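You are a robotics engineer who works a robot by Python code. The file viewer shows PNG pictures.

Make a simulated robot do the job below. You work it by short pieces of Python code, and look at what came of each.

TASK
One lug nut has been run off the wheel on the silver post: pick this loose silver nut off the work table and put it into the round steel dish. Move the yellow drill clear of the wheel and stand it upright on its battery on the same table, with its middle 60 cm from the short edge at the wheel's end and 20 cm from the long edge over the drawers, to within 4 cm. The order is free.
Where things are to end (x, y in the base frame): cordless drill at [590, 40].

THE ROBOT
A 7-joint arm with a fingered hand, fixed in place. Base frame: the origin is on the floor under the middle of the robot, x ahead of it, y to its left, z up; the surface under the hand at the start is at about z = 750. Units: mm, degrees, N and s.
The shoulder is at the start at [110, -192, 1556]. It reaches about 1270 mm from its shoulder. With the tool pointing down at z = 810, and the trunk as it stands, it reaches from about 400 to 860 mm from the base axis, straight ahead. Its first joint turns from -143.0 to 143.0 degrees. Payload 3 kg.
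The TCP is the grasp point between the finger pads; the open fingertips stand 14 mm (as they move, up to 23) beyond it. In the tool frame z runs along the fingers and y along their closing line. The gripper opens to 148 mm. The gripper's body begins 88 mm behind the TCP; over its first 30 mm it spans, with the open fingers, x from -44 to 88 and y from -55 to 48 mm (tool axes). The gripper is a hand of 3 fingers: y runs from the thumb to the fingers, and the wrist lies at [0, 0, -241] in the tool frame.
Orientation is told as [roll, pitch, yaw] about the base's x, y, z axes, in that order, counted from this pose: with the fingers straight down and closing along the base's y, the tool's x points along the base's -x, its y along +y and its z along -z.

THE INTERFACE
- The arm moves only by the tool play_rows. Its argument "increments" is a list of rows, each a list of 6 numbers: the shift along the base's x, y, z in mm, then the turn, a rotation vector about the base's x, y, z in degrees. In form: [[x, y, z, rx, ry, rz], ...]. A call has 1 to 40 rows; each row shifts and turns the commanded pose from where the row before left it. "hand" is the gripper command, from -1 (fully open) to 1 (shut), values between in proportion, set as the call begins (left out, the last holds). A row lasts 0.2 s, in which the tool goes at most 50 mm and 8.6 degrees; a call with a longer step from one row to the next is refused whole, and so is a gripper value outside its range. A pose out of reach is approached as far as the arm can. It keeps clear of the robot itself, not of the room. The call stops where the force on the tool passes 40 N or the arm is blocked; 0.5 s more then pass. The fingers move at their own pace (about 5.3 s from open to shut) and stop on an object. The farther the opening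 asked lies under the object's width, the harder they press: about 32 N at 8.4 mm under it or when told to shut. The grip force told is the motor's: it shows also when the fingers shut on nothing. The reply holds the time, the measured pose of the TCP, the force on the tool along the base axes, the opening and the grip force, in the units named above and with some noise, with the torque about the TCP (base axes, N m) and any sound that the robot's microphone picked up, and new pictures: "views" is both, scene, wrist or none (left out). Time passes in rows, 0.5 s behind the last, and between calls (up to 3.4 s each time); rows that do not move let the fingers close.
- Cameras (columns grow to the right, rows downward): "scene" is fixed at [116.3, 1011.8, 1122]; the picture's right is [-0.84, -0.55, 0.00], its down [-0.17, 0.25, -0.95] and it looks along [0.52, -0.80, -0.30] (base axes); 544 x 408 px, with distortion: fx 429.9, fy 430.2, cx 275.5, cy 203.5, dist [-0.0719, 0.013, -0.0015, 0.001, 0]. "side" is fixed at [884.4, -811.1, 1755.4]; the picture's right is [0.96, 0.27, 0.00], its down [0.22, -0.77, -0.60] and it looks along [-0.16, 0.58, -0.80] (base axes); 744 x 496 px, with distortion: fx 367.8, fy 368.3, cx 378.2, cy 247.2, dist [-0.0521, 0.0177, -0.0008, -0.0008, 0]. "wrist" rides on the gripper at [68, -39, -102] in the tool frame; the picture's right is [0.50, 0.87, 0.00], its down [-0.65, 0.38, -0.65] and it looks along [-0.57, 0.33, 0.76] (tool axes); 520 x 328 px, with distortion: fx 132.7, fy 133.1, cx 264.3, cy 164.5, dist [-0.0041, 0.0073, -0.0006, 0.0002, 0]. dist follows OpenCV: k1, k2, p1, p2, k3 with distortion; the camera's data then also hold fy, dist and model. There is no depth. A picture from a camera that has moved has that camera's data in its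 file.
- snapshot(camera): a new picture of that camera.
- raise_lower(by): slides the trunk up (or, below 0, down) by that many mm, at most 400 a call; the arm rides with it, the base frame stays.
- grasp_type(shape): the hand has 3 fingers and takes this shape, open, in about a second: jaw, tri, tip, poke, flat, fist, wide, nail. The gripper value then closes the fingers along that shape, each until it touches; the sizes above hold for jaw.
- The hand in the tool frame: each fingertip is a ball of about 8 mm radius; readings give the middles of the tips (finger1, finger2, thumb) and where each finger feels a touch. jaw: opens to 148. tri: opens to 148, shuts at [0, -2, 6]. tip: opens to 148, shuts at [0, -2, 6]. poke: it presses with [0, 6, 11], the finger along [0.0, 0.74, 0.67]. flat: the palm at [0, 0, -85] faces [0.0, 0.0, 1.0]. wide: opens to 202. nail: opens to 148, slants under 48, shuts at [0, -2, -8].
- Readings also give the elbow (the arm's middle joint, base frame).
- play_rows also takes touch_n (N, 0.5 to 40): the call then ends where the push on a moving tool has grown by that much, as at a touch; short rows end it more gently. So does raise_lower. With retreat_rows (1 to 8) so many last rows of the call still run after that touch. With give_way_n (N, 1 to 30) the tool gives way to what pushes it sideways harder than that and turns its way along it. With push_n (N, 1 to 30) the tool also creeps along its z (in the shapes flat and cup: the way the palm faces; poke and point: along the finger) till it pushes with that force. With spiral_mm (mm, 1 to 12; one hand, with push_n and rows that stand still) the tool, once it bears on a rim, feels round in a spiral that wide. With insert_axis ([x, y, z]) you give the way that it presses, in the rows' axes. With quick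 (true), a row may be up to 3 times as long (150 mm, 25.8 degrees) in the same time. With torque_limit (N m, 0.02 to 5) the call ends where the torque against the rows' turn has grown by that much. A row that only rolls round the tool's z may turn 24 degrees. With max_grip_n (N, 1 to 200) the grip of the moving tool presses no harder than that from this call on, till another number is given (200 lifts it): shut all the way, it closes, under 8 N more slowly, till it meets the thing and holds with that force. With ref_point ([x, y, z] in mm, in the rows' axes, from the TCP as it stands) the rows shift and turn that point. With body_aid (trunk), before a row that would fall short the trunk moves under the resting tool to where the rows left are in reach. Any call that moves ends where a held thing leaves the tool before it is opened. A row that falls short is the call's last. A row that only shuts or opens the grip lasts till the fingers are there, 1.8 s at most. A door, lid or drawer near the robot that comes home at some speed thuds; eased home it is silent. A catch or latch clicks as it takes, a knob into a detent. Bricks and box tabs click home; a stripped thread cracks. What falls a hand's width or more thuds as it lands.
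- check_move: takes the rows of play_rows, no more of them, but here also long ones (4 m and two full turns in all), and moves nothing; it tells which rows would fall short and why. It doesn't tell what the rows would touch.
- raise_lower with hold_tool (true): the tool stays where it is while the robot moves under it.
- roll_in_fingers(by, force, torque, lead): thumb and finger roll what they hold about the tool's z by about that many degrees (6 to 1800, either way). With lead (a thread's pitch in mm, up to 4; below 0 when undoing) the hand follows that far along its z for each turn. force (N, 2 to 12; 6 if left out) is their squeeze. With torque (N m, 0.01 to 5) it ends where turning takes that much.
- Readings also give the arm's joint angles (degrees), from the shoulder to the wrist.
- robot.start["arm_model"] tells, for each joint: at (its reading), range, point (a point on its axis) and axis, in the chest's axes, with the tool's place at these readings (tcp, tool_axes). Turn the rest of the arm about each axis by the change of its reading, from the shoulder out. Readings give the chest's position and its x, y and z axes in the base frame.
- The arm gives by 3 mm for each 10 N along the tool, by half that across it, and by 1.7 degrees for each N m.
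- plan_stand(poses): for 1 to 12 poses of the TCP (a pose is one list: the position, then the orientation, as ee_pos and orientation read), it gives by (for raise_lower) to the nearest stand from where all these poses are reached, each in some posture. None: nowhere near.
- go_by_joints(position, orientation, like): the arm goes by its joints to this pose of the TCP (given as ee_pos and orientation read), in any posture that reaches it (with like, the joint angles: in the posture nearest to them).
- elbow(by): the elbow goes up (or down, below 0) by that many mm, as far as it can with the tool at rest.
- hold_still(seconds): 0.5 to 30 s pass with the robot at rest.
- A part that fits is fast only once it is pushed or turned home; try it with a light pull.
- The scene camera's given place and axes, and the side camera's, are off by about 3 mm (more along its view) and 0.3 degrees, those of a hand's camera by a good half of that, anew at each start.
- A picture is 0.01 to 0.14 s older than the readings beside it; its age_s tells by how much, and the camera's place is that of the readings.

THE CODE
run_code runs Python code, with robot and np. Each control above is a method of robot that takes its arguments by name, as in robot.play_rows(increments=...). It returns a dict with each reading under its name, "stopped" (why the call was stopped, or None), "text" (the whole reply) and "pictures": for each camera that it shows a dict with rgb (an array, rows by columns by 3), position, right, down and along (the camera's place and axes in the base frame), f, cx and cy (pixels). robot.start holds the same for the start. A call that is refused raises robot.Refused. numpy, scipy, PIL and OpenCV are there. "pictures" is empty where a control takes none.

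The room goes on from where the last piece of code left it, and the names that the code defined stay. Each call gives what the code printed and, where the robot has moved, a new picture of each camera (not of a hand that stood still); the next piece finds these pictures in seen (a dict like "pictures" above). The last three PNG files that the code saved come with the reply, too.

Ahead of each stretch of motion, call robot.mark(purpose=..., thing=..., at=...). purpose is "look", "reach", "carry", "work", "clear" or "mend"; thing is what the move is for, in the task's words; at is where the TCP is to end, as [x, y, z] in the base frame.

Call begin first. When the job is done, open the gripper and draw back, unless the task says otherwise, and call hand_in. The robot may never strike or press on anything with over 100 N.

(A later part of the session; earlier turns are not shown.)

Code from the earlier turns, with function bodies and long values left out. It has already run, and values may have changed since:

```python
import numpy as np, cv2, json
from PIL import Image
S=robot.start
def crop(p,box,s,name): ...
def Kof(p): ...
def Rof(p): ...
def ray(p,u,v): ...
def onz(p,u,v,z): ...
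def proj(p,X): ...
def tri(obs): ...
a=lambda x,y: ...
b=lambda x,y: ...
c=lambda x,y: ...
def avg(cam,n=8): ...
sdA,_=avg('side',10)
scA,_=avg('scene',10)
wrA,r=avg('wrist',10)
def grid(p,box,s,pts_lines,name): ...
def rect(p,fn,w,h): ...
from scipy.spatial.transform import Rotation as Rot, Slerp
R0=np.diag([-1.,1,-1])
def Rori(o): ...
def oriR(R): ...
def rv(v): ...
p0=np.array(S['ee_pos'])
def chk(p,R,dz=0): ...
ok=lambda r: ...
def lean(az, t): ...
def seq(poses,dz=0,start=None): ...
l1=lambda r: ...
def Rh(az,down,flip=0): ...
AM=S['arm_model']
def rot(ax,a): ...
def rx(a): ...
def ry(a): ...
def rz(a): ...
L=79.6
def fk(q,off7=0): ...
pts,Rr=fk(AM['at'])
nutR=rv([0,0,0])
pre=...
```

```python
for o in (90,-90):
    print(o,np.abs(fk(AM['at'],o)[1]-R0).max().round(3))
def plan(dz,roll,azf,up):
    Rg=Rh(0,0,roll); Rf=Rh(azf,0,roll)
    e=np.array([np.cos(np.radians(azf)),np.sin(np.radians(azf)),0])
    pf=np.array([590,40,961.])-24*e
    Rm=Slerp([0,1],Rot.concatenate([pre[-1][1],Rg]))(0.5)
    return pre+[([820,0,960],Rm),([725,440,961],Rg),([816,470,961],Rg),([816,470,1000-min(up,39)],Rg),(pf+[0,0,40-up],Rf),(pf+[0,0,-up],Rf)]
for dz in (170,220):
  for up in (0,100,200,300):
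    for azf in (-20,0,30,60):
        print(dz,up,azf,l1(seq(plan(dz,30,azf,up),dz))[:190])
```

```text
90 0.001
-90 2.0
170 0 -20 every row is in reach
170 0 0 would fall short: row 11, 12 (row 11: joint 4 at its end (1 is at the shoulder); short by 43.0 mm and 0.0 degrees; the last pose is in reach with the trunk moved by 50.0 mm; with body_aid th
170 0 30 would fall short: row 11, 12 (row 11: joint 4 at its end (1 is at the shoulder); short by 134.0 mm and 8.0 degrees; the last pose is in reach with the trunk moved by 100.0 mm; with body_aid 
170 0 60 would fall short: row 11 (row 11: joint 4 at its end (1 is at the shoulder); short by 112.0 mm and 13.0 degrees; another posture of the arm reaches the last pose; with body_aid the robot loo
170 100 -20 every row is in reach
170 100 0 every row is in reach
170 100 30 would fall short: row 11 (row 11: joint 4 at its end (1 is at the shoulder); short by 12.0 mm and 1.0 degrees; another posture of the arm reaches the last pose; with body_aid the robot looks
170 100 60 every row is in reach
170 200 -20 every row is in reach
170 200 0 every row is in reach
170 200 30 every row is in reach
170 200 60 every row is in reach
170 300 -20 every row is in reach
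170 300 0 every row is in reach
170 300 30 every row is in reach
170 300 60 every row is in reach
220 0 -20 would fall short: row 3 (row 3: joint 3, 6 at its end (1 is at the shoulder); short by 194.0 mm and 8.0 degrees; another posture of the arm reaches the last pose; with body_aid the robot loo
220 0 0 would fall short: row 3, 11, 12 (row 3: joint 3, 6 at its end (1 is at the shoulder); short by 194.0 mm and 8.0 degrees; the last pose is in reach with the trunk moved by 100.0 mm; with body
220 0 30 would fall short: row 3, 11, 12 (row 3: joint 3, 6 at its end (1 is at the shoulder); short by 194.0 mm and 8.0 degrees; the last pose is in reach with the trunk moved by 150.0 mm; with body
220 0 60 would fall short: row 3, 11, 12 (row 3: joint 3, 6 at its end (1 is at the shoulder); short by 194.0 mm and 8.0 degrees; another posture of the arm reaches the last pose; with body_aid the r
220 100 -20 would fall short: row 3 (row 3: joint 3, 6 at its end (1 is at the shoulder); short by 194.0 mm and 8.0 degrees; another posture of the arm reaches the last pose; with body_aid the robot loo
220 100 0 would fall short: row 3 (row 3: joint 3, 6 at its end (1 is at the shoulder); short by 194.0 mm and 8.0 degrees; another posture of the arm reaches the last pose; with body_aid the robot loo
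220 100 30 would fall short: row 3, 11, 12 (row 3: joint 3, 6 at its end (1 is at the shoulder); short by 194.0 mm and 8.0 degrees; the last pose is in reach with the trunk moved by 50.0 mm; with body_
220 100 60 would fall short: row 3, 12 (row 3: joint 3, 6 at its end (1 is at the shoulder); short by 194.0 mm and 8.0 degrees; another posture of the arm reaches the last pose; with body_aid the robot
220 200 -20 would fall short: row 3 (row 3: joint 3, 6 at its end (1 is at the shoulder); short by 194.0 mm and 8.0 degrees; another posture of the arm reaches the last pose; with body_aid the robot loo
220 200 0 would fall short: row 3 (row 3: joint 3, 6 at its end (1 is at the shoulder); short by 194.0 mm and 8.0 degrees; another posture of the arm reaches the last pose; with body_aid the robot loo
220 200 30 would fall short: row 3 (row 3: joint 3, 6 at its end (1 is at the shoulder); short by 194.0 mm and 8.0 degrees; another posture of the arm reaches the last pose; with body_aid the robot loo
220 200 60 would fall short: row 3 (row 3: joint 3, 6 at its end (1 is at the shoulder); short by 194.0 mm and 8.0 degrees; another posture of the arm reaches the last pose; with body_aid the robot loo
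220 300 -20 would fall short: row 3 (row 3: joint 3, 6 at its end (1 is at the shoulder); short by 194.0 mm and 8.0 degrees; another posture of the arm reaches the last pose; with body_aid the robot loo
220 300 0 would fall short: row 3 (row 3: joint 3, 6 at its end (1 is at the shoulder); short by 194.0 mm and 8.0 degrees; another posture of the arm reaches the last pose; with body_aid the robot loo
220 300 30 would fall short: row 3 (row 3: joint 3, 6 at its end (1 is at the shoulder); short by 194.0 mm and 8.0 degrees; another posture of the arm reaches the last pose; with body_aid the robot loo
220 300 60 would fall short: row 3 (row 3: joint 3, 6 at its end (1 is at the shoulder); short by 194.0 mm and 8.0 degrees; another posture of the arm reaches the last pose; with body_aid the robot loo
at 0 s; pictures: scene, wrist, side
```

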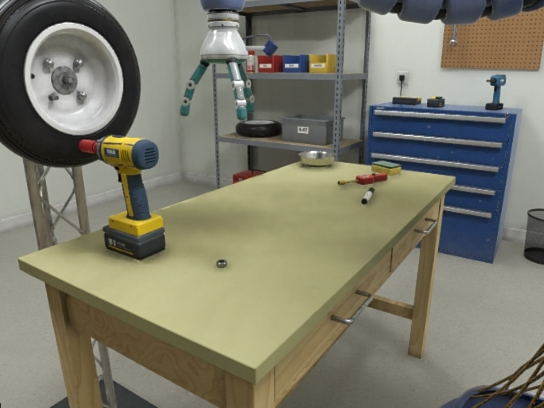

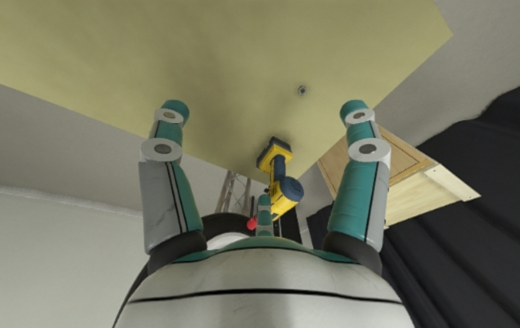

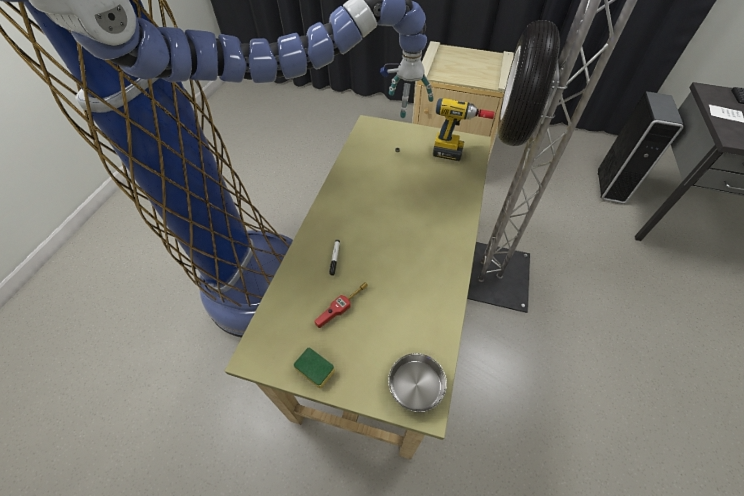

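```python
cur={'p':p0.copy(),'R':Rori(S['orientation'])}
def mkrows(poses,start=None):
    p,R=start if start else (cur['p'],cur['R']); rows=[]
    for q,Q in poses:
        q=np.array(q,float); rows.append([float(x) for x in list(q-p)+list((Q*R.inv()).as_rotvec(degrees=True))]); p,R=q,Q
    return rows
def line(q,Q,n,start=None,ease=True):
    p,R=start if start else (cur['p'],cur['R']); sl=Slerp([0,1],Rot.concatenate([R,Q])); out=[]
    for i in range(1,n+1):
        s=i/n
        if ease: s=0.5*s+0.5*(3*s*s-2*s**3)
        out.append((p+(np.array(q,float)-p)*s,sl(min(s,1))))
    return out
def play(poses,**kw):
    global last
    r=robot.play_rows(increments=mkrows(poses),**kw); last=r
    if r['stopped']: cur['p']=np.array(r['ee_pos']); cur['R']=Rori(r['orientation'])
    else: cur['p']=np.array(poses[-1][0],float); cur['R']=poses[-1][1]
    print(r['text']); return r
Rn=rv([0,0,-19])
path=line([624,429,975],Rn,7)
print(l1(robot.check_move(increments=mkrows(path))))
robot.mark(purpose='reach',thing='loose silver lug nut',at=[624,429,756])
r=robot.grasp_type(shape='nail'); print(r['text'])
r=play(path,hand=0.54)
r=robot.raise_lower(by=-170); print(r['text']); cur['p'][2]-=170
```

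```text
every row is in reach
t: 0.9
ee_pos: [671.3, 344.2, 1042.8]
orientation: [-0.1, 0.1, 0.0]
force: [0.3, -0.4, 0.6]
moment: [0.01, -0.02, 0.01]
width: 147.9
grasp_force: 0.1
shape: nail
fingertips: [[71.3, 41.2, 6.2], [-71.5, 40.8, 6.5], [0.5, -82.3, 6.2]]
joint angles: [-73.9, 22.9, 22.6, 11.1, 17.0, -39.4, -51.1]
elbow: [468.6, 181.5, 1293.1]
trunk travel left (down, up): [-673.0, 217.0]
chest position: [2.7, 1.2, 1470.5]
chest axes: [[1.0, 0.0, -0.0015], [0.0, 1.0, -0.0004], [0.0015, 0.0004, 1.0]]
t: 3.7
ee_pos: [623.7, 429.4, 976.9]
orientation: [0.0, -0.1, -18.8]
force: [-0.7, -0.3, 0.5]
moment: [0.0, -0.04, -0.02]
width: 32.9
grasp_force: 0.0
shape: nail
fingertips: [[20.9, 12.5, -8.7], [-21.3, 11.5, -8.9], [0.6, -24.6, -7.7]]
joint angles: [-79.4, 28.3, 19.5, 0.9, 3.1, -29.8, -30.7]
elbow: [426.2, 263.1, 1327.0]
joints allow a turn about the tool's z of: [200.0, -150.0]
trunk travel left (down, up): [-673.0, 217.0]
chest position: [2.5, 1.7, 1470.5]
chest axes: [[1.0, 0.0, -0.0013], [0.0, 1.0, -0.0007], [0.0013, 0.0007, 1.0]]
t: 6.4
ee_pos: [623.0, 429.1, 807.1]
orientation: [0.0, -0.1, -18.8]
force: [-0.5, 0.2, -0.4]
moment: [-0.01, 0.0, 0.02]
width: 33.3
grasp_force: 0.1
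shape: nail
fingertips: [[22.4, 11.5, -8.5], [-21.3, 13.4, -7.6], [0.6, -24.6, -7.7]]
joint angles: [-79.2, 28.2, 19.4, 0.9, 3.2, -29.8, -30.7]
elbow: [422.8, 262.3, 1161.5]
trunk travel left (down, up): [-503.0, 387.0]
chest position: [1.6, 0.2, 1303.9]
chest axes: [[1.0, 0.0, -0.0014], [0.0, 1.0, -0.0007], [0.0014, 0.0007, 1.0]]
at 6 s; pictures: scene, wrist, side
```

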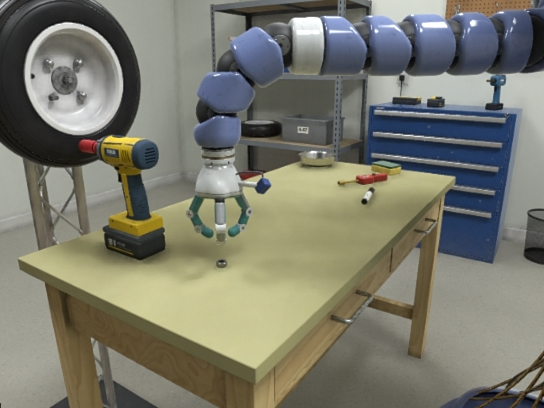

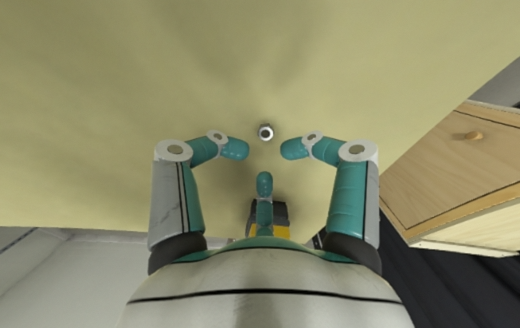

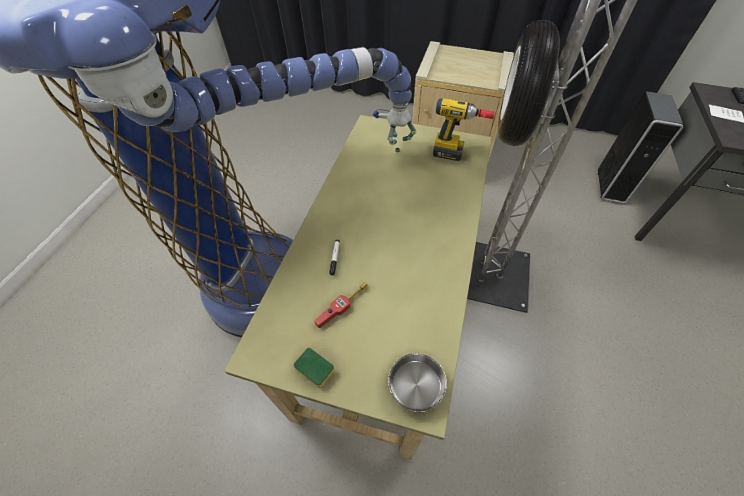

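```python
w2,_=avg('wrist',8); s2,_=avg('scene',8)
im=rect(w2,lambda u,v:np.c_[624+(u-400)/16,429-(v-400)/16,np.full(u.shape,760.)],800,800)
for k in range(-20,21,10):
    cv2.line(im,(400+k*16,0),(400+k*16,800),(0,200,255),1); cv2.line(im,(0,400+k*16),(800,400+k*16),(0,200,255),1)
Rt=Rori(r['orientation']).as_matrix()@R0; ee=np.array(r['ee_pos'])
tips=np.array(r['fingertips'])@Rt.T+ee; print(tips)
for t_ in tips: cv2.circle(im,(int(400+(t_[0]-624)*16),int(400-(t_[1]-429)*16)),128,(255,0,0),1)
Image.fromarray(im).save('a.png')
grid(w2,(215,105,315,205),9,[([t_],(255,0,0)) for t_ in tips],'b.png')
grid(s2,(180,190,265,280),10,[([t_],(255,0,0)) for t_ in tips]+[([[624,429,760]],(0,255,0))],'c.png');
```

```text
[[605.48710055 447.20998798 815.5608917 ]
 [647.46940202 434.92512592 814.73716392]
 [614.49155316 406.01011826 814.79894108]]
at 6 s; pictures: a.png, b.png, c.png
```

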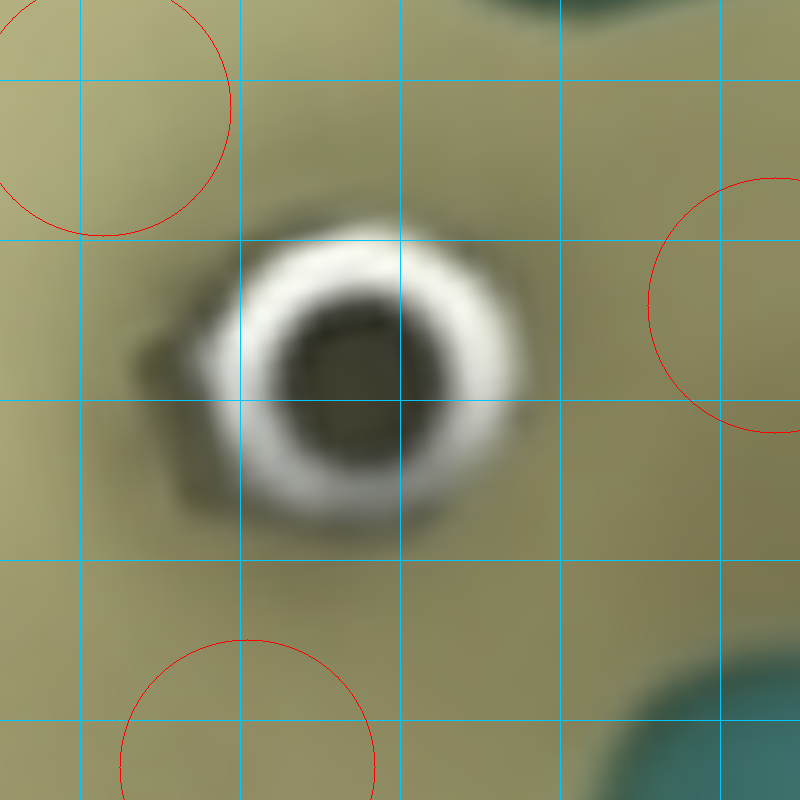

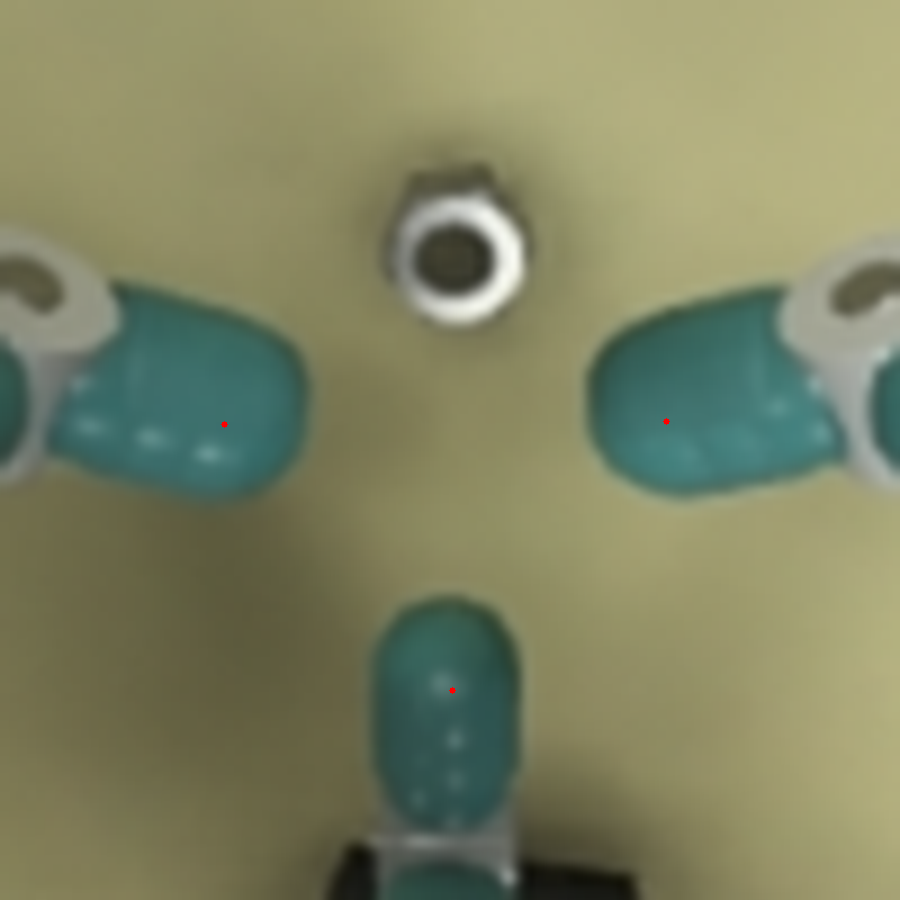

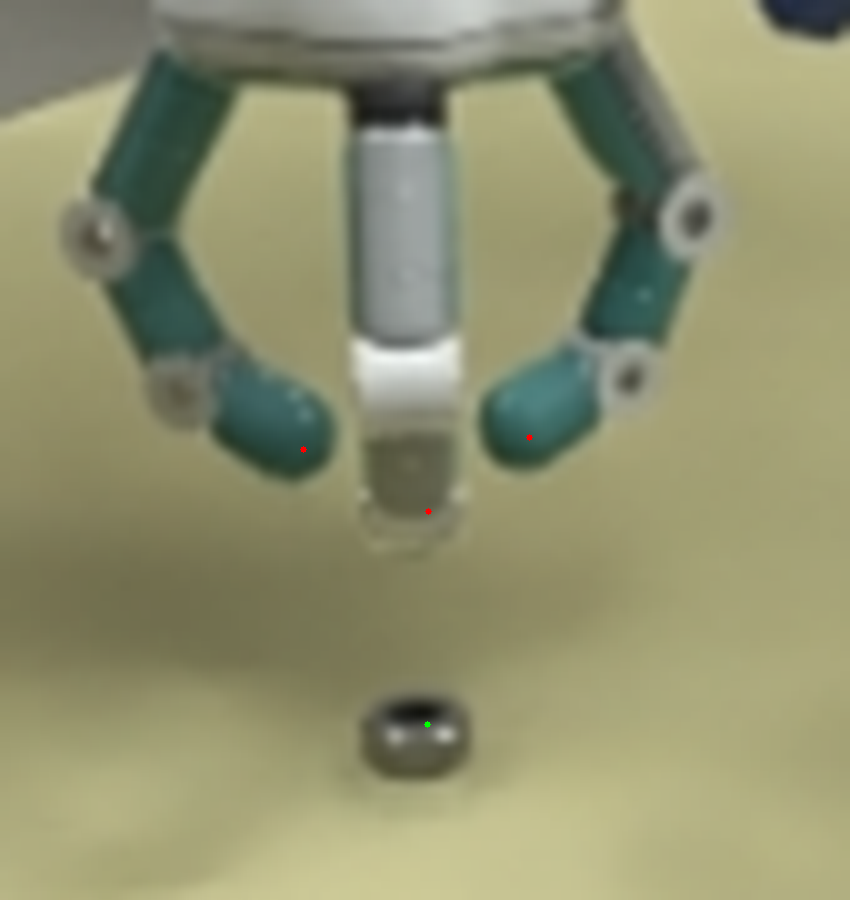

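```python
Rn=rv([0,0,-15])
robot.mark(purpose='reach',thing='loose silver lug nut',at=[622.5,430,750])
r=play(line([623.6,429.8,752.5],Rn,5))
hold=lambda n:[(cur['p'].copy(),cur['R'])]*n
if not r['stopped']:
    r=play(hold(3),push_n=3)
    r=play(hold(6),hand=1,max_grip_n=5,push_n=3)
```

```text
t: 7.8
ee_pos: [622.3, 431.2, 754.4]
orientation: [0.0, -0.3, -15.1]
force: [0.3, 0.1, 0.3]
moment: [0.01, -0.01, -0.02]
width: 33.3
grasp_force: 0.0
shape: nail
fingertips: [[22.4, 11.5, -8.5], [-21.3, 13.4, -7.6], [0.6, -24.6, -7.7]]
joint angles: [-73.5, 26.9, 15.3, 0.7, 4.3, -28.2, -32.0]
elbow: [436.3, 258.2, 1125.5]
joints allow a turn about the tool's z of: [200.0, -150.0]
trunk travel left (down, up): [-503.0, 387.0]
chest position: [1.7, 0.1, 1303.9]
chest axes: [[1.0, 0.0, -0.0015], [0.0, 1.0, -0.0006], [0.0015, 0.0006, 1.0]]
t: 8.9
ee_pos: [622.9, 429.4, 750.8]
orientation: [-0.1, -0.3, -15.1]
force: [-0.4, 1.3, 0.8]
mean force: [0.03, -0.04, -0.07]
moment: [0.0, -0.01, -0.01]
width: 33.3
grasp_force: 0.1
shape: nail
fingertips: [[22.4, 11.5, -8.5], [-21.3, 13.4, -7.6], [0.6, -24.6, -7.7]]
joint angles: [-73.2, 26.9, 15.1, 0.7, 4.4, -28.1, -31.9]
elbow: [434.6, 259.4, 1119.5]
joints allow a turn about the tool's z of: [200.0, -150.0]
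trunk travel left (down, up): [-503.0, 387.0]
chest position: [1.6, 0.1, 1303.9]
chest axes: [[1.0, 0.0, -0.0014], [0.0, 1.0, -0.0006], [0.0014, 0.0006, 1.0]]
t: 12.1
ee_pos: [621.8, 429.8, 749.4]
orientation: [0.0, -0.5, -15.0]
force: [-0.2, -1.1, 2.8]
mean force: [-0.19, -0.55, 2.85]
moment: [0.0, 0.01, 0.02]
width: 16.7
grasp_force: 4.8
shape: nail
fingertips: [[13.2, 7.3, -10.0], [-13.3, 6.8, -9.2], [-0.2, -16.5, -9.0]]
touch: [[7.6, 4.3, -8.3], [-7.8, 3.5, -9.7], [-0.5, -10.4, -8.7]]
joint angles: [-72.9, 26.8, 14.9, 0.7, 4.4, -28.1, -31.9]
elbow: [436.8, 260.1, 1118.7]
joints allow a turn about the tool's z of: [200.0, -150.0]
trunk travel left (down, up): [-503.0, 387.0]
chest position: [1.4, -0.1, 1303.9]
chest axes: [[1.0, 0.0, -0.0012], [0.0, 1.0, -0.0005], [0.0012, 0.0005, 1.0]]
at 12 s; pictures: scene, wrist, side
```

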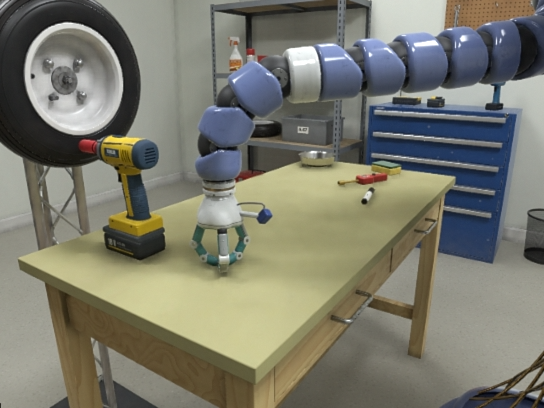

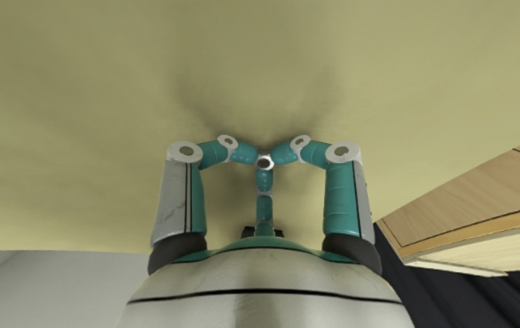

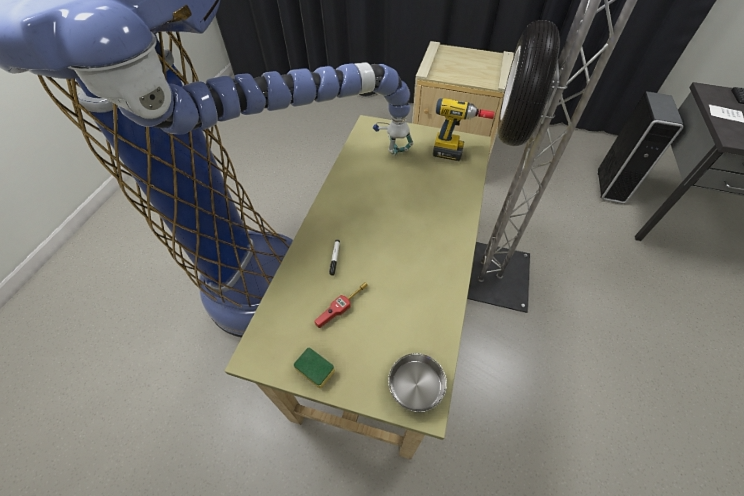

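```python
d=lambda x,y:(sdA,290+(x+.5)/5-.5,230+(y+.5)/5-.5)
print('floor',onz(*d(632,773),753))
rim=np.array([onz(*d(x,y),794) for x,y in[(492,760),(785,765),(635,615),(642,911)]]); print(rim)
from scipy.interpolate import CubicSpline, PchipInterpolator
def spline(pts,Rs,vmax=45,acc=12,v0=8,v1=8,rmax=7.5):
    pts=np.array(pts,float); t=np.r_[0,np.cumsum(np.linalg.norm(np.diff(pts,axis=0),axis=1))]
    cs=PchipInterpolator(t,pts); sl=Slerp(t,Rot.concatenate(Rs))
    tt=np.linspace(0,t[-1],2000); X=cs(tt); Q=sl(tt)
    ds=np.maximum(np.linalg.norm(np.diff(X,axis=0),axis=1),np.degrees((Q[1:]*Q[:-1].inv()).magnitude())*vmax/rmax)
    s=np.r_[0,np.cumsum(ds)]
    n=1
    while True:
        i=np.arange(n); v=np.minimum(vmax,np.minimum(v0+acc*i,v1+acc*i[::-1])).astype(float)
        if v.sum()>=s[-1]: break
        n+=1
    ti=np.clip(np.interp(np.cumsum(v)*s[-1]/v.sum(),s,tt),0,t[-1])
    return [(cs(x),sl(x)) for x in ti]
cur['p']=np.array(r['ee_pos']); cur['R']=Rori(r['orientation'])
pn=cur['p'].copy()
lift=[(pn+[0,0,8*i],cur['R']) for i in (1,2,3)]
for tl in (6,8,10):
  Rd=lean(-21,tl)*rv([0,0,-45]); sl=Slerp([0,1],Rot.concatenate([cur['R'],Rd]))
  carry=spline([lift[-1][0],[645,385,825],[815,-20,850],[895,-450,845],[900,-505,815]],[cur['R'],sl(.05),sl(.5),sl(.96),Rd])
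  down=line([900,-505,753],Rd,4,start=carry[-1])
  print(tl,len(carry),l1(robot.check_move(increments=mkrows(lift+carry+down))))
print(np.array([c_[0] for c_ in carry]).round())
```

```text
floor [ 903.99136796 -503.73765637  753.        ]
[[ 832.1239811  -529.01074682  794.        ]
 [ 978.5601118  -491.56322739  794.        ]
 [ 886.86234299 -433.50620089  794.        ]
 [ 922.32137318 -580.89805965  794.        ]]
6 26 every row is in reach
8 26 every row is in reach
10 26 every row is in reach
[[ 624.  425.  780.]
 [ 630.  415.  796.]
 [ 640.  396.  819.]
 [ 658.  358.  830.]
 [ 678.  318.  835.]
 [ 697.  278.  839.]
 [ 716.  237.  842.]
 [ 735.  197.  845.]
 [ 753.  155.  847.]
 [ 770.  114.  848.]
 [ 786.   72.  849.]
 [ 801.   29.  850.]
 [ 813.  -14.  850.]
 [ 824.  -57.  850.]
 [ 835. -101.  850.]
 [ 845. -145.  850.]
 [ 854. -189.  849.]
 [ 862. -233.  849.]
 [ 870. -277.  849.]
 [ 878. -321.  848.]
 [ 884. -366.  847.]
 [ 890. -410.  846.]
 [ 895. -454.  845.]
 [ 898. -482.  831.]
 [ 899. -498.  819.]
 [ 900. -505.  815.]]
at 12 s; pictures: scene, wrist, side
```

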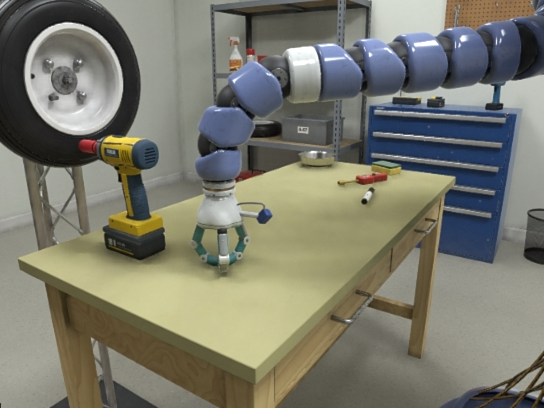

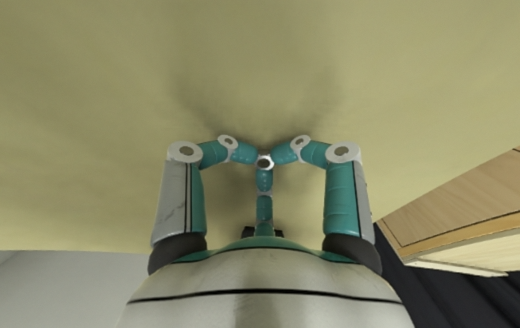

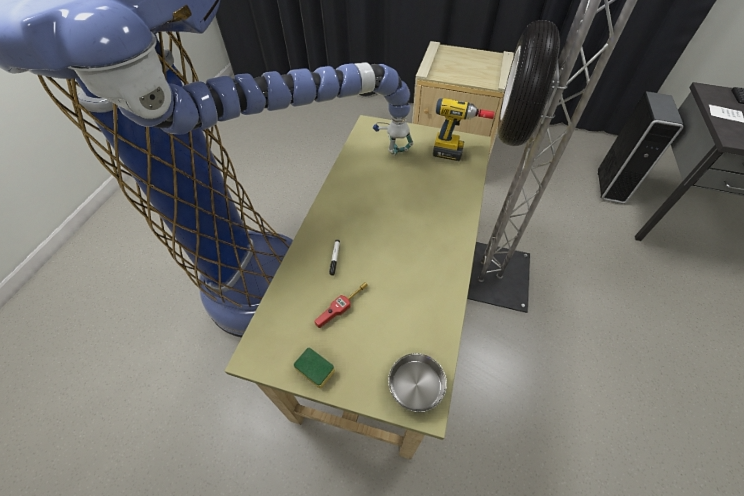

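```python
Rd=lean(-21,7.5)*rv([0,0,-45]); sl=Slerp([0,1],Rot.concatenate([cur['R'],Rd]))
carry=spline([lift[-1][0],[645,385,825],[815,-20,850],[899,-450,845],[906,-506,815]],[cur['R'],sl(.05),sl(.5),sl(.96),Rd])
down=line([906,-506,752],Rd,4,start=carry[-1])
c_=robot.check_move(increments=mkrows(lift+carry+down)); print(l1(c_))
if ok(c_):
    robot.mark(purpose='carry',thing='loose silver lug nut into the round steel dish',at=[906,-506,754])
    r=play(lift+carry)
```

```text
every row is in reach
t: 20.6
ee_pos: [906.9, -505.2, 813.6]
orientation: [3.1, -6.1, -44.7]
force: [0.6, 0.1, 0.2]
moment: [-0.01, -0.02, 0.0]
width: 16.4
grasp_force: 4.8
shape: nail
fingertips: [[12.9, 6.4, -7.9], [-12.9, 7.6, -7.7], [-0.2, -16.5, -9.0]]
touch: [[8.1, 4.1, -7.5], [-7.6, 5.3, -8.9], [-0.5, -10.2, -9.4]]
joint angles: [0.1, 27.9, 14.6, 1.7, 4.4, -28.0, -74.5]
elbow: [644.7, -367.5, 1155.1]
joints allow a turn about the tool's z of: [240.0, -110.0]
trunk travel left (down, up): [-506.0, 384.0]
chest position: [3.2, -3.0, 1303.1]
chest axes: [[1.0, -0.0001, -0.0024], [0.0001, 1.0, 0.0019], [0.0024, -0.0019, 1.0]]
at 21 s; pictures: scene, wrist, side
```

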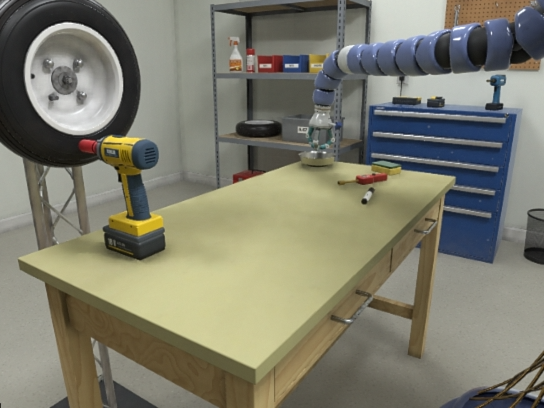

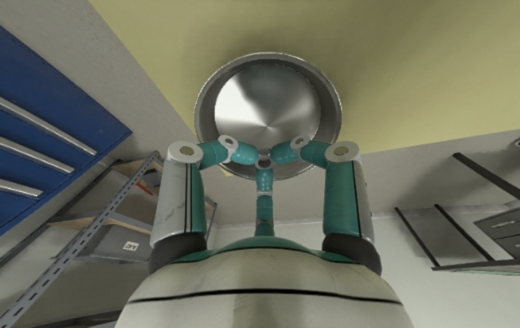

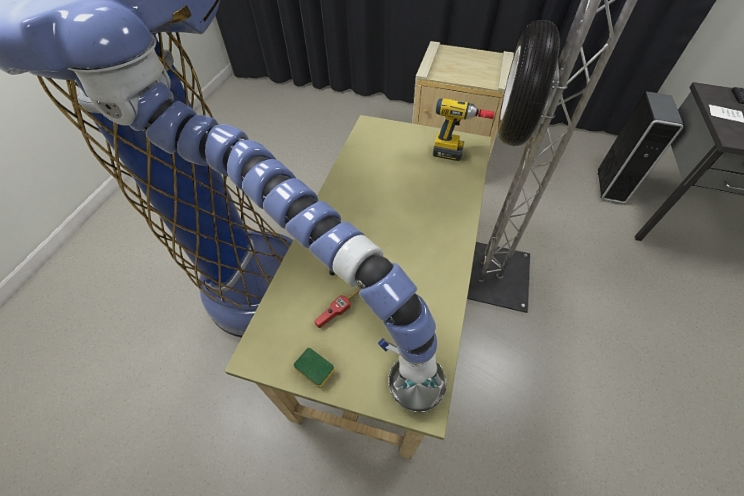

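```python
w3,_=avg('wrist',6)
th=np.linspace(0,2*np.pi,80)
circ=lambda x,y,z,R:np.c_[x+R*np.cos(th),y+R*np.sin(th),np.full(80,z)]
print(onz(w3,268,128,753),tri([(w3,268,128),d(632,773)]))
grid(w3,(180,35,360,205),5,[(circ(905,-507,794,75),(255,0,0)),([[904,-504,753]],(0,255,0))],'a.png');
```

```text
[ 914.77741051 -502.23490189  753.        ] (array([ 905.9, -503.6,  762.9]), [[-2.7, -1.4], [1.0, -0.9]])
at 21 s; pictures: a.png
```

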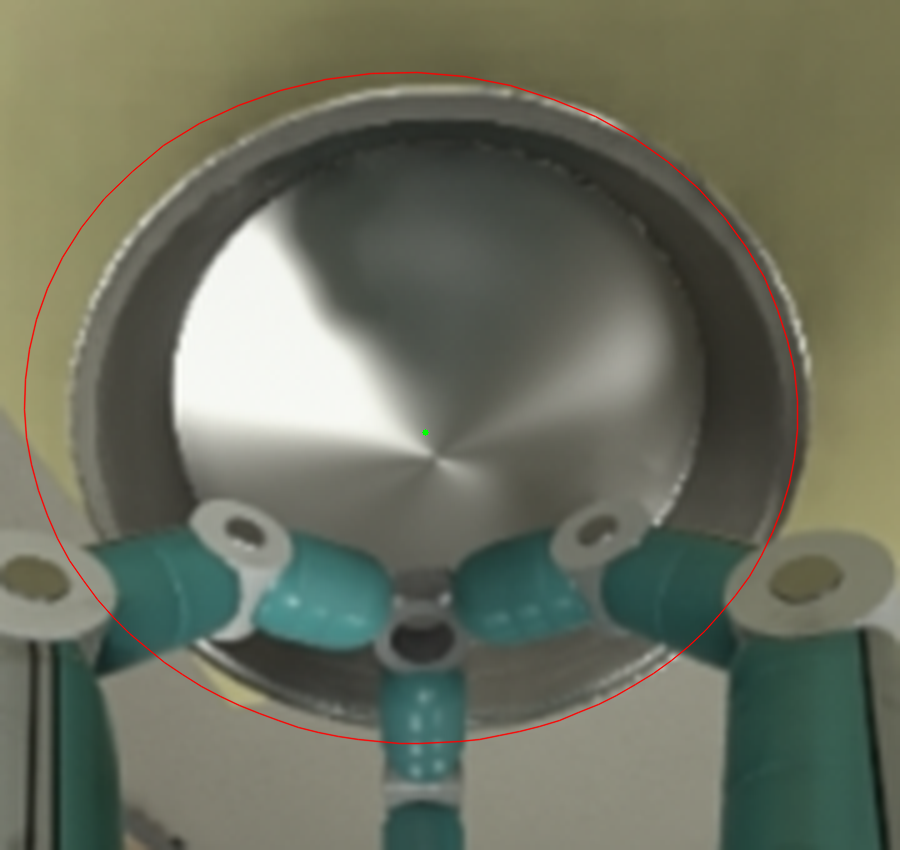

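```python
robot.mark(purpose='carry',thing='loose silver lug nut into the round steel dish',at=[909,-504,754])
d1=line([908.5,-504.5,769],Rd,4); d2=line([908.5,-504.5,749],Rd,10,start=d1[-1],ease=False)
c_=robot.check_move(increments=mkrows(d1+d2)); print(l1(c_))
if ok(c_):
    r=play(d1+d2,touch_n=2.0)
```

```text
every row is in reach
t: 23.7
ee_pos: [910.9, -505.3, 764.6]
orientation: [3.1, -6.1, -44.8]
force: [0.6, -0.2, 0.7]
moment: [-0.01, 0.01, -0.01]
width: 16.5
grasp_force: 5.2
shape: nail
fingertips: [[13.2, 7.7, -9.2], [-14.0, 8.2, -7.3], [-0.2, -16.5, -9.0]]
touch: [[8.3, 4.1, -9.0], [-9.5, 4.1, -8.7], [0.1, -9.2, -8.7]]
joint angles: [8.9, 27.3, 8.4, 0.6, 3.2, -26.0, -71.3]
elbow: [649.9, -381.6, 1125.9]
joints allow a turn about the tool's z of: [240.0, -110.0]
trunk travel left (down, up): [-506.0, 384.0]
chest position: [3.0, -3.1, 1303.1]
chest axes: [[1.0, -0.0001, -0.0023], [0.0001, 1.0, 0.002], [0.0023, -0.002, 1.0]]
stopped in row 8: the force on the tool changed by as much as was asked; the commanded pose now lies on the row's line, as far along as the tool got
at 24 s; pictures: scene, wrist, side
```

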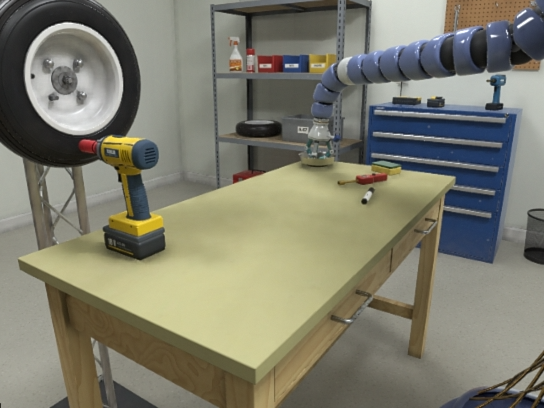

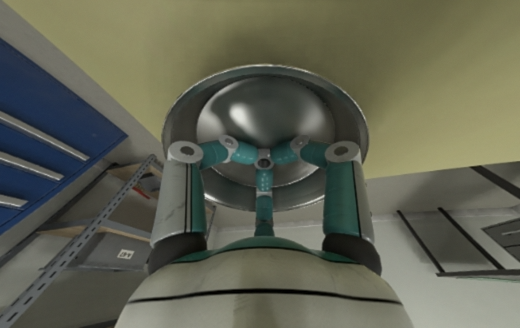

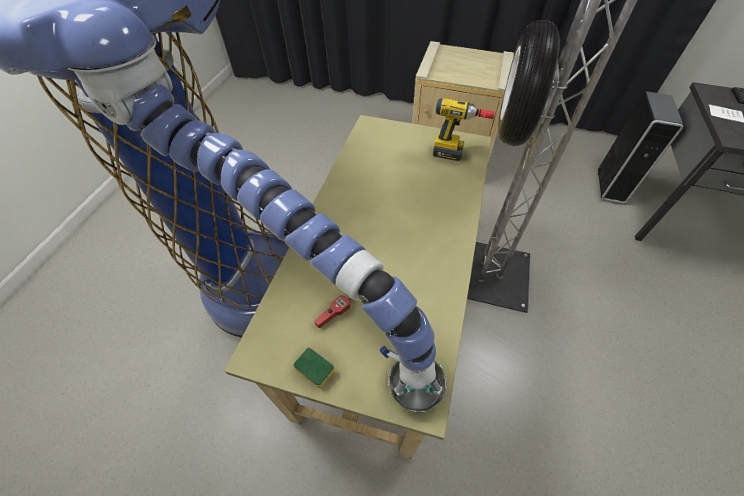

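```python
w4,_=avg('wrist',6); s4,_=avg('scene',8)
from scipy.optimize import least_squares
e3=[(173,385),(200,275),(270,190),(440,140),(610,188),(680,275),(705,385),(690,470),(190,470)]
for z in (752,757,762):
    X=np.array([onz(w3,180+(x+.5)/5-.5,35+(y+.5)/5-.5,z) for x,y in e3])
    f=least_squares(lambda c:np.hypot(X[:,0]-c[0],X[:,1]-c[1])-c[2],[905,-505,60]).x; print(z,f)
    globals()['f%d'%z]=f
grid(w4,(150,50,380,225),4,[(circ(f752[0],f752[1],752,f752[2]),(255,0,0)),(circ(f762[0],f762[1],762,f762[2]),(0,255,0))],'a.png')
grid(w4,(150,50,380,225),4,[],'b.png')
grid(s4,(290,115,345,175),14,[],'c.png');
```

```text
752 [ 911.54857124 -502.57457886   66.33782592]
757 [ 908.56527368 -501.87978529   64.17133912]
762 [ 905.58197613 -501.18499173   62.00485232]
at 24 s; pictures: a.png, b.png, c.png
```

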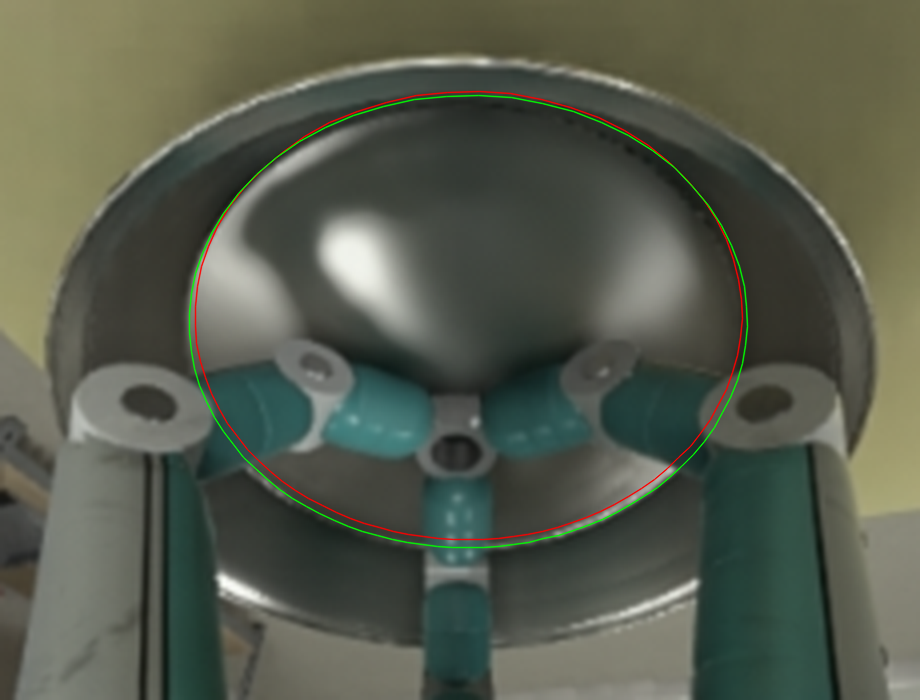

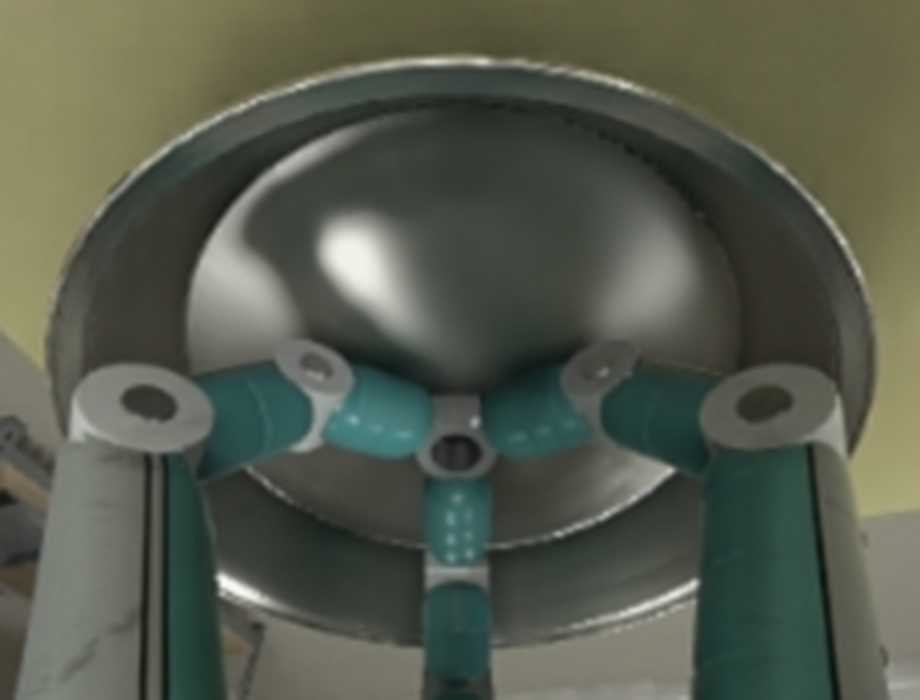

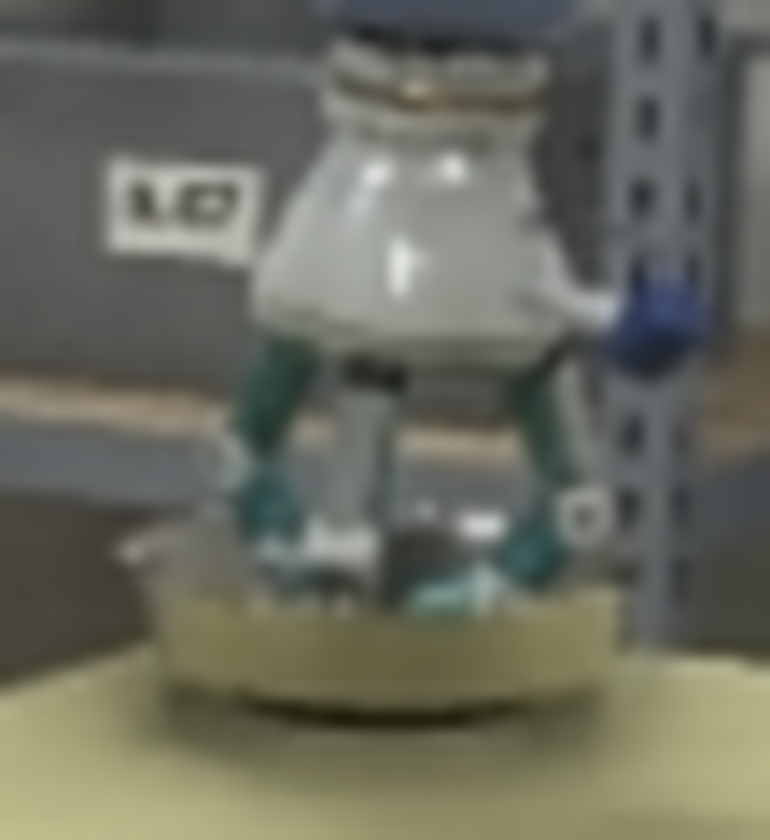

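```python
robot.mark(purpose='clear',thing='lug nut in the round steel dish',at=[898,-495,850])
r=play(hold(2),hand=0.6)
r=play(spline([cur['p'],cur['p']+[-2,1,35],[898,-495,850]],[cur['R']]*3,v0=8,v1=20))
```

```text
t: 25.3
ee_pos: [911.1, -505.0, 764.9]
orientation: [3.1, -6.1, -44.8]
force: [0.5, -0.7, 1.8]
mean force: [0.21, -0.18, 1.34]
moment: [0.04, 0.03, -0.01]
width: 29.5
grasp_force: 0.1
shape: nail
fingertips: [[20.7, 10.4, -7.4], [-20.1, 10.4, -8.6], [0.3, -23.2, -8.2]]
touch: [[17.9, 6.4, -0.9], -, [4.1, -21.0, -0.2]]
joint angles: [9.0, 27.4, 8.4, 0.6, 3.1, -26.0, -71.3]
elbow: [646.9, -383.8, 1128.8]
joints allow a turn about the tool's z of: [240.0, -110.0]
trunk travel left (down, up): [-506.0, 384.0]
chest position: [3.0, -3.1, 1303.2]
chest axes: [[1.0, 0.0, -0.0022], [0.0, 1.0, 0.002], [0.0022, -0.002, 1.0]]
t: 27.1
ee_pos: [896.9, -494.1, 849.1]
orientation: [3.1, -6.1, -44.8]
force: [-0.2, -0.2, 0.3]
moment: [-0.01, 0.0, 0.04]
width: 29.5
grasp_force: 0.0
shape: nail
fingertips: [[20.7, 10.4, -7.4], [-20.1, 10.4, -8.6], [0.5, -21.5, -8.1]]
joint angles: [-8.1, 27.1, 20.0, 4.1, 7.1, -30.9, -75.7]
elbow: [632.8, -349.3, 1154.8]
joints allow a turn about the tool's z of: [240.0, -100.0]
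trunk travel left (down, up): [-506.0, 384.0]
chest position: [3.2, -2.9, 1303.5]
chest axes: [[1.0, 0.0002, -0.0023], [-0.0002, 1.0, 0.0018], [0.0023, -0.0018, 1.0]]
at 27 s; pictures: scene, wrist, side
```

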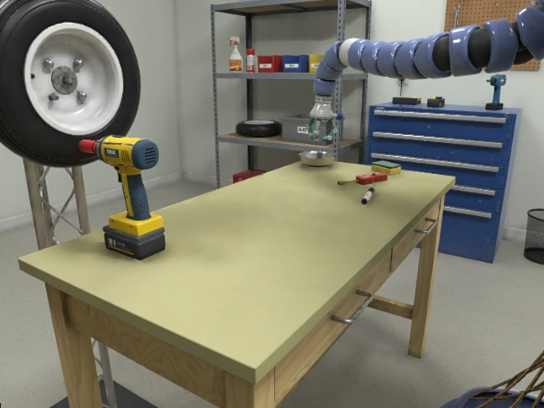

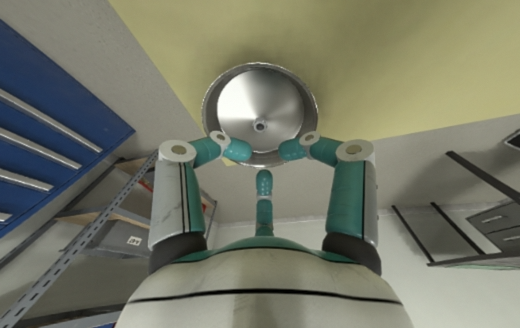

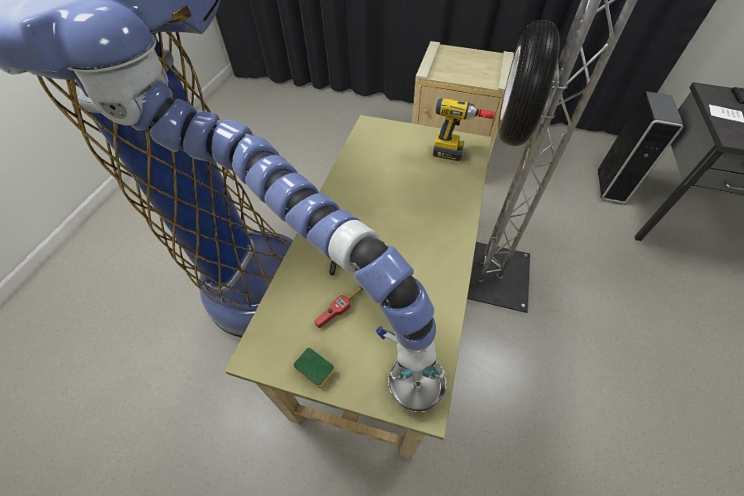

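```python
scB=dict(scA); scB['cx']=scA['cx']-1.2; scB['cy']=scA['cy']-0.8
def ring(x,y,z,R): return np.c_[np.full(80,x),y+R*np.cos(th),z+R*np.sin(th)]
def model(y0=469.5,k=0.018,z=962,R=29.5):
    Y=lambda x:y0+k*(x-759)
    return [(ring(775,Y(775),z,R),(255,0,0)),(ring(870,Y(870),z,R),(255,0,0)),(ring(976,Y(976),z,13.5),(0,255,0)),([[757,Y(757),z],[976,Y(976),z]],(0,255,255))]
i1=grid(scB,(70,125,170,190),9,model(),None); i2=grid(sdA,(425,88,500,130),12,model(),None); i3=grid(wrA,(225,168,325,238),9,model(),None)
Image.fromarray(np.vstack([i1,i2,i3])).save('a.png')
for roll in (30,-90,150):
    Rg=Rh(0,0,roll); M=Rg.as_matrix()@R0
    print(roll,(np.array(S['fingertips'])@M.T).round().tolist(),'cam',(M@[68,-39,-102]).round(),np.degrees((Rg*cur['R'].inv()).magnitude()).round())
def approach(roll,az=1):
    Rg=Rh(az,0,roll); sl=Slerp([0,1],Rot.concatenate([cur['R'],Rg]))
    return spline([cur['p'],[835,-20,915],[715,390,960],[712,455,962],[728,469,962]],[cur['R'],sl(.55),sl(.97),Rg,Rg],v0=15),Rg
for roll in (30,-90):
    ap,Rg=approach(roll)
    print(roll,len(ap),l1(robot.check_move(increments=mkrows(ap+[([816,470.5,962],Rg)]))))
    for up in (0,40,80,120):
      for azf in (-30,-20,-10,0):
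        Rf=Rh(azf,0,roll); e=np.array([np.cos(np.radians(azf)),np.sin(np.radians(azf)),0]); pf=np.array([590,40,962.])-24*e
        tail=[([816,470.5,962],Rg),([816,470.5,1002-min(up,39)],Rg),(pf+[0,0,40-up],Rf),(pf+[0,0,-up],Rf),(pf-100*e+[0,0,-up],Rf)]
        print('  ',up,azf,l1(robot.check_move(increments=mkrows(ap+tail)))[:150])
```

```text
30 [[6.0, 0.0, -82.0], [7.0, 71.0, 42.0], [6.0, -72.0, 41.0]] cam [-102.  -68.  -39.] 106.0
-90 [[6.0, 71.0, 41.0], [7.0, -71.0, 41.0], [6.0, 0.0, -82.0]] cam [-102.   68.  -39.] 94.0
150 [[6.0, -71.0, 41.0], [6.0, 0.0, -82.0], [6.0, 71.0, 42.0]] cam [-102.   -0.   78.] 171.0
30 26 every row is in reach
   0 -30 every row is in reach
   0 -20 every row is in reach
   0 -10 every row is in reach
   0 0 would fall short: row 29, 30, 31 (row 29: joint 4 at its end (1 is at the shoulder); short by 38.0 mm and 0.0 degrees; the last pose is in reach with 
   40 -30 every row is in reach
   40 -20 every row is in reach
   40 -10 every row is in reach
   40 0 would fall short: row 29 (row 29: joint 4 at its end (1 is at the shoulder); short by 4.0 mm and 0.0 degrees; another posture of the arm reaches the l
   80 -30 every row is in reach
   80 -20 every row is in reach
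   80 -10 every row is in reach
   80 0 every row is in reach
   120 -30 every row is in reach
   120 -20 every row is in reach
   120 -10 every row is in reach
   120 0 every row is in reach
-90 26 every row is in reach
   0 -30 every row is in reach
   0 -20 every row is in reach
   0 -10 every row is in reach
   0 0 would fall short: row 29, 30, 31 (row 29: joint 4 at its end (1 is at the shoulder); short by 38.0 mm and 0.0 degrees; the last pose is in reach with 
   40 -30 every row is in reach
   40 -20 every row is in reach
   40 -10 every row is in reach
   40 0 would fall short: row 29 (row 29: joint 4 at its end (1 is at the shoulder); short by 5.0 mm and 0.0 degrees; another posture of the arm reaches the l
   80 -30 every row is in reach
   80 -20 every row is in reach
   80 -10 every row is in reach
   80 0 every row is in reach
   120 -30 every row is in reach
   120 -20 every row is in reach
   120 -10 every row is in reach
   120 0 every row is in reach
at 27 s; pictures: scene, wrist, side, a.png
```

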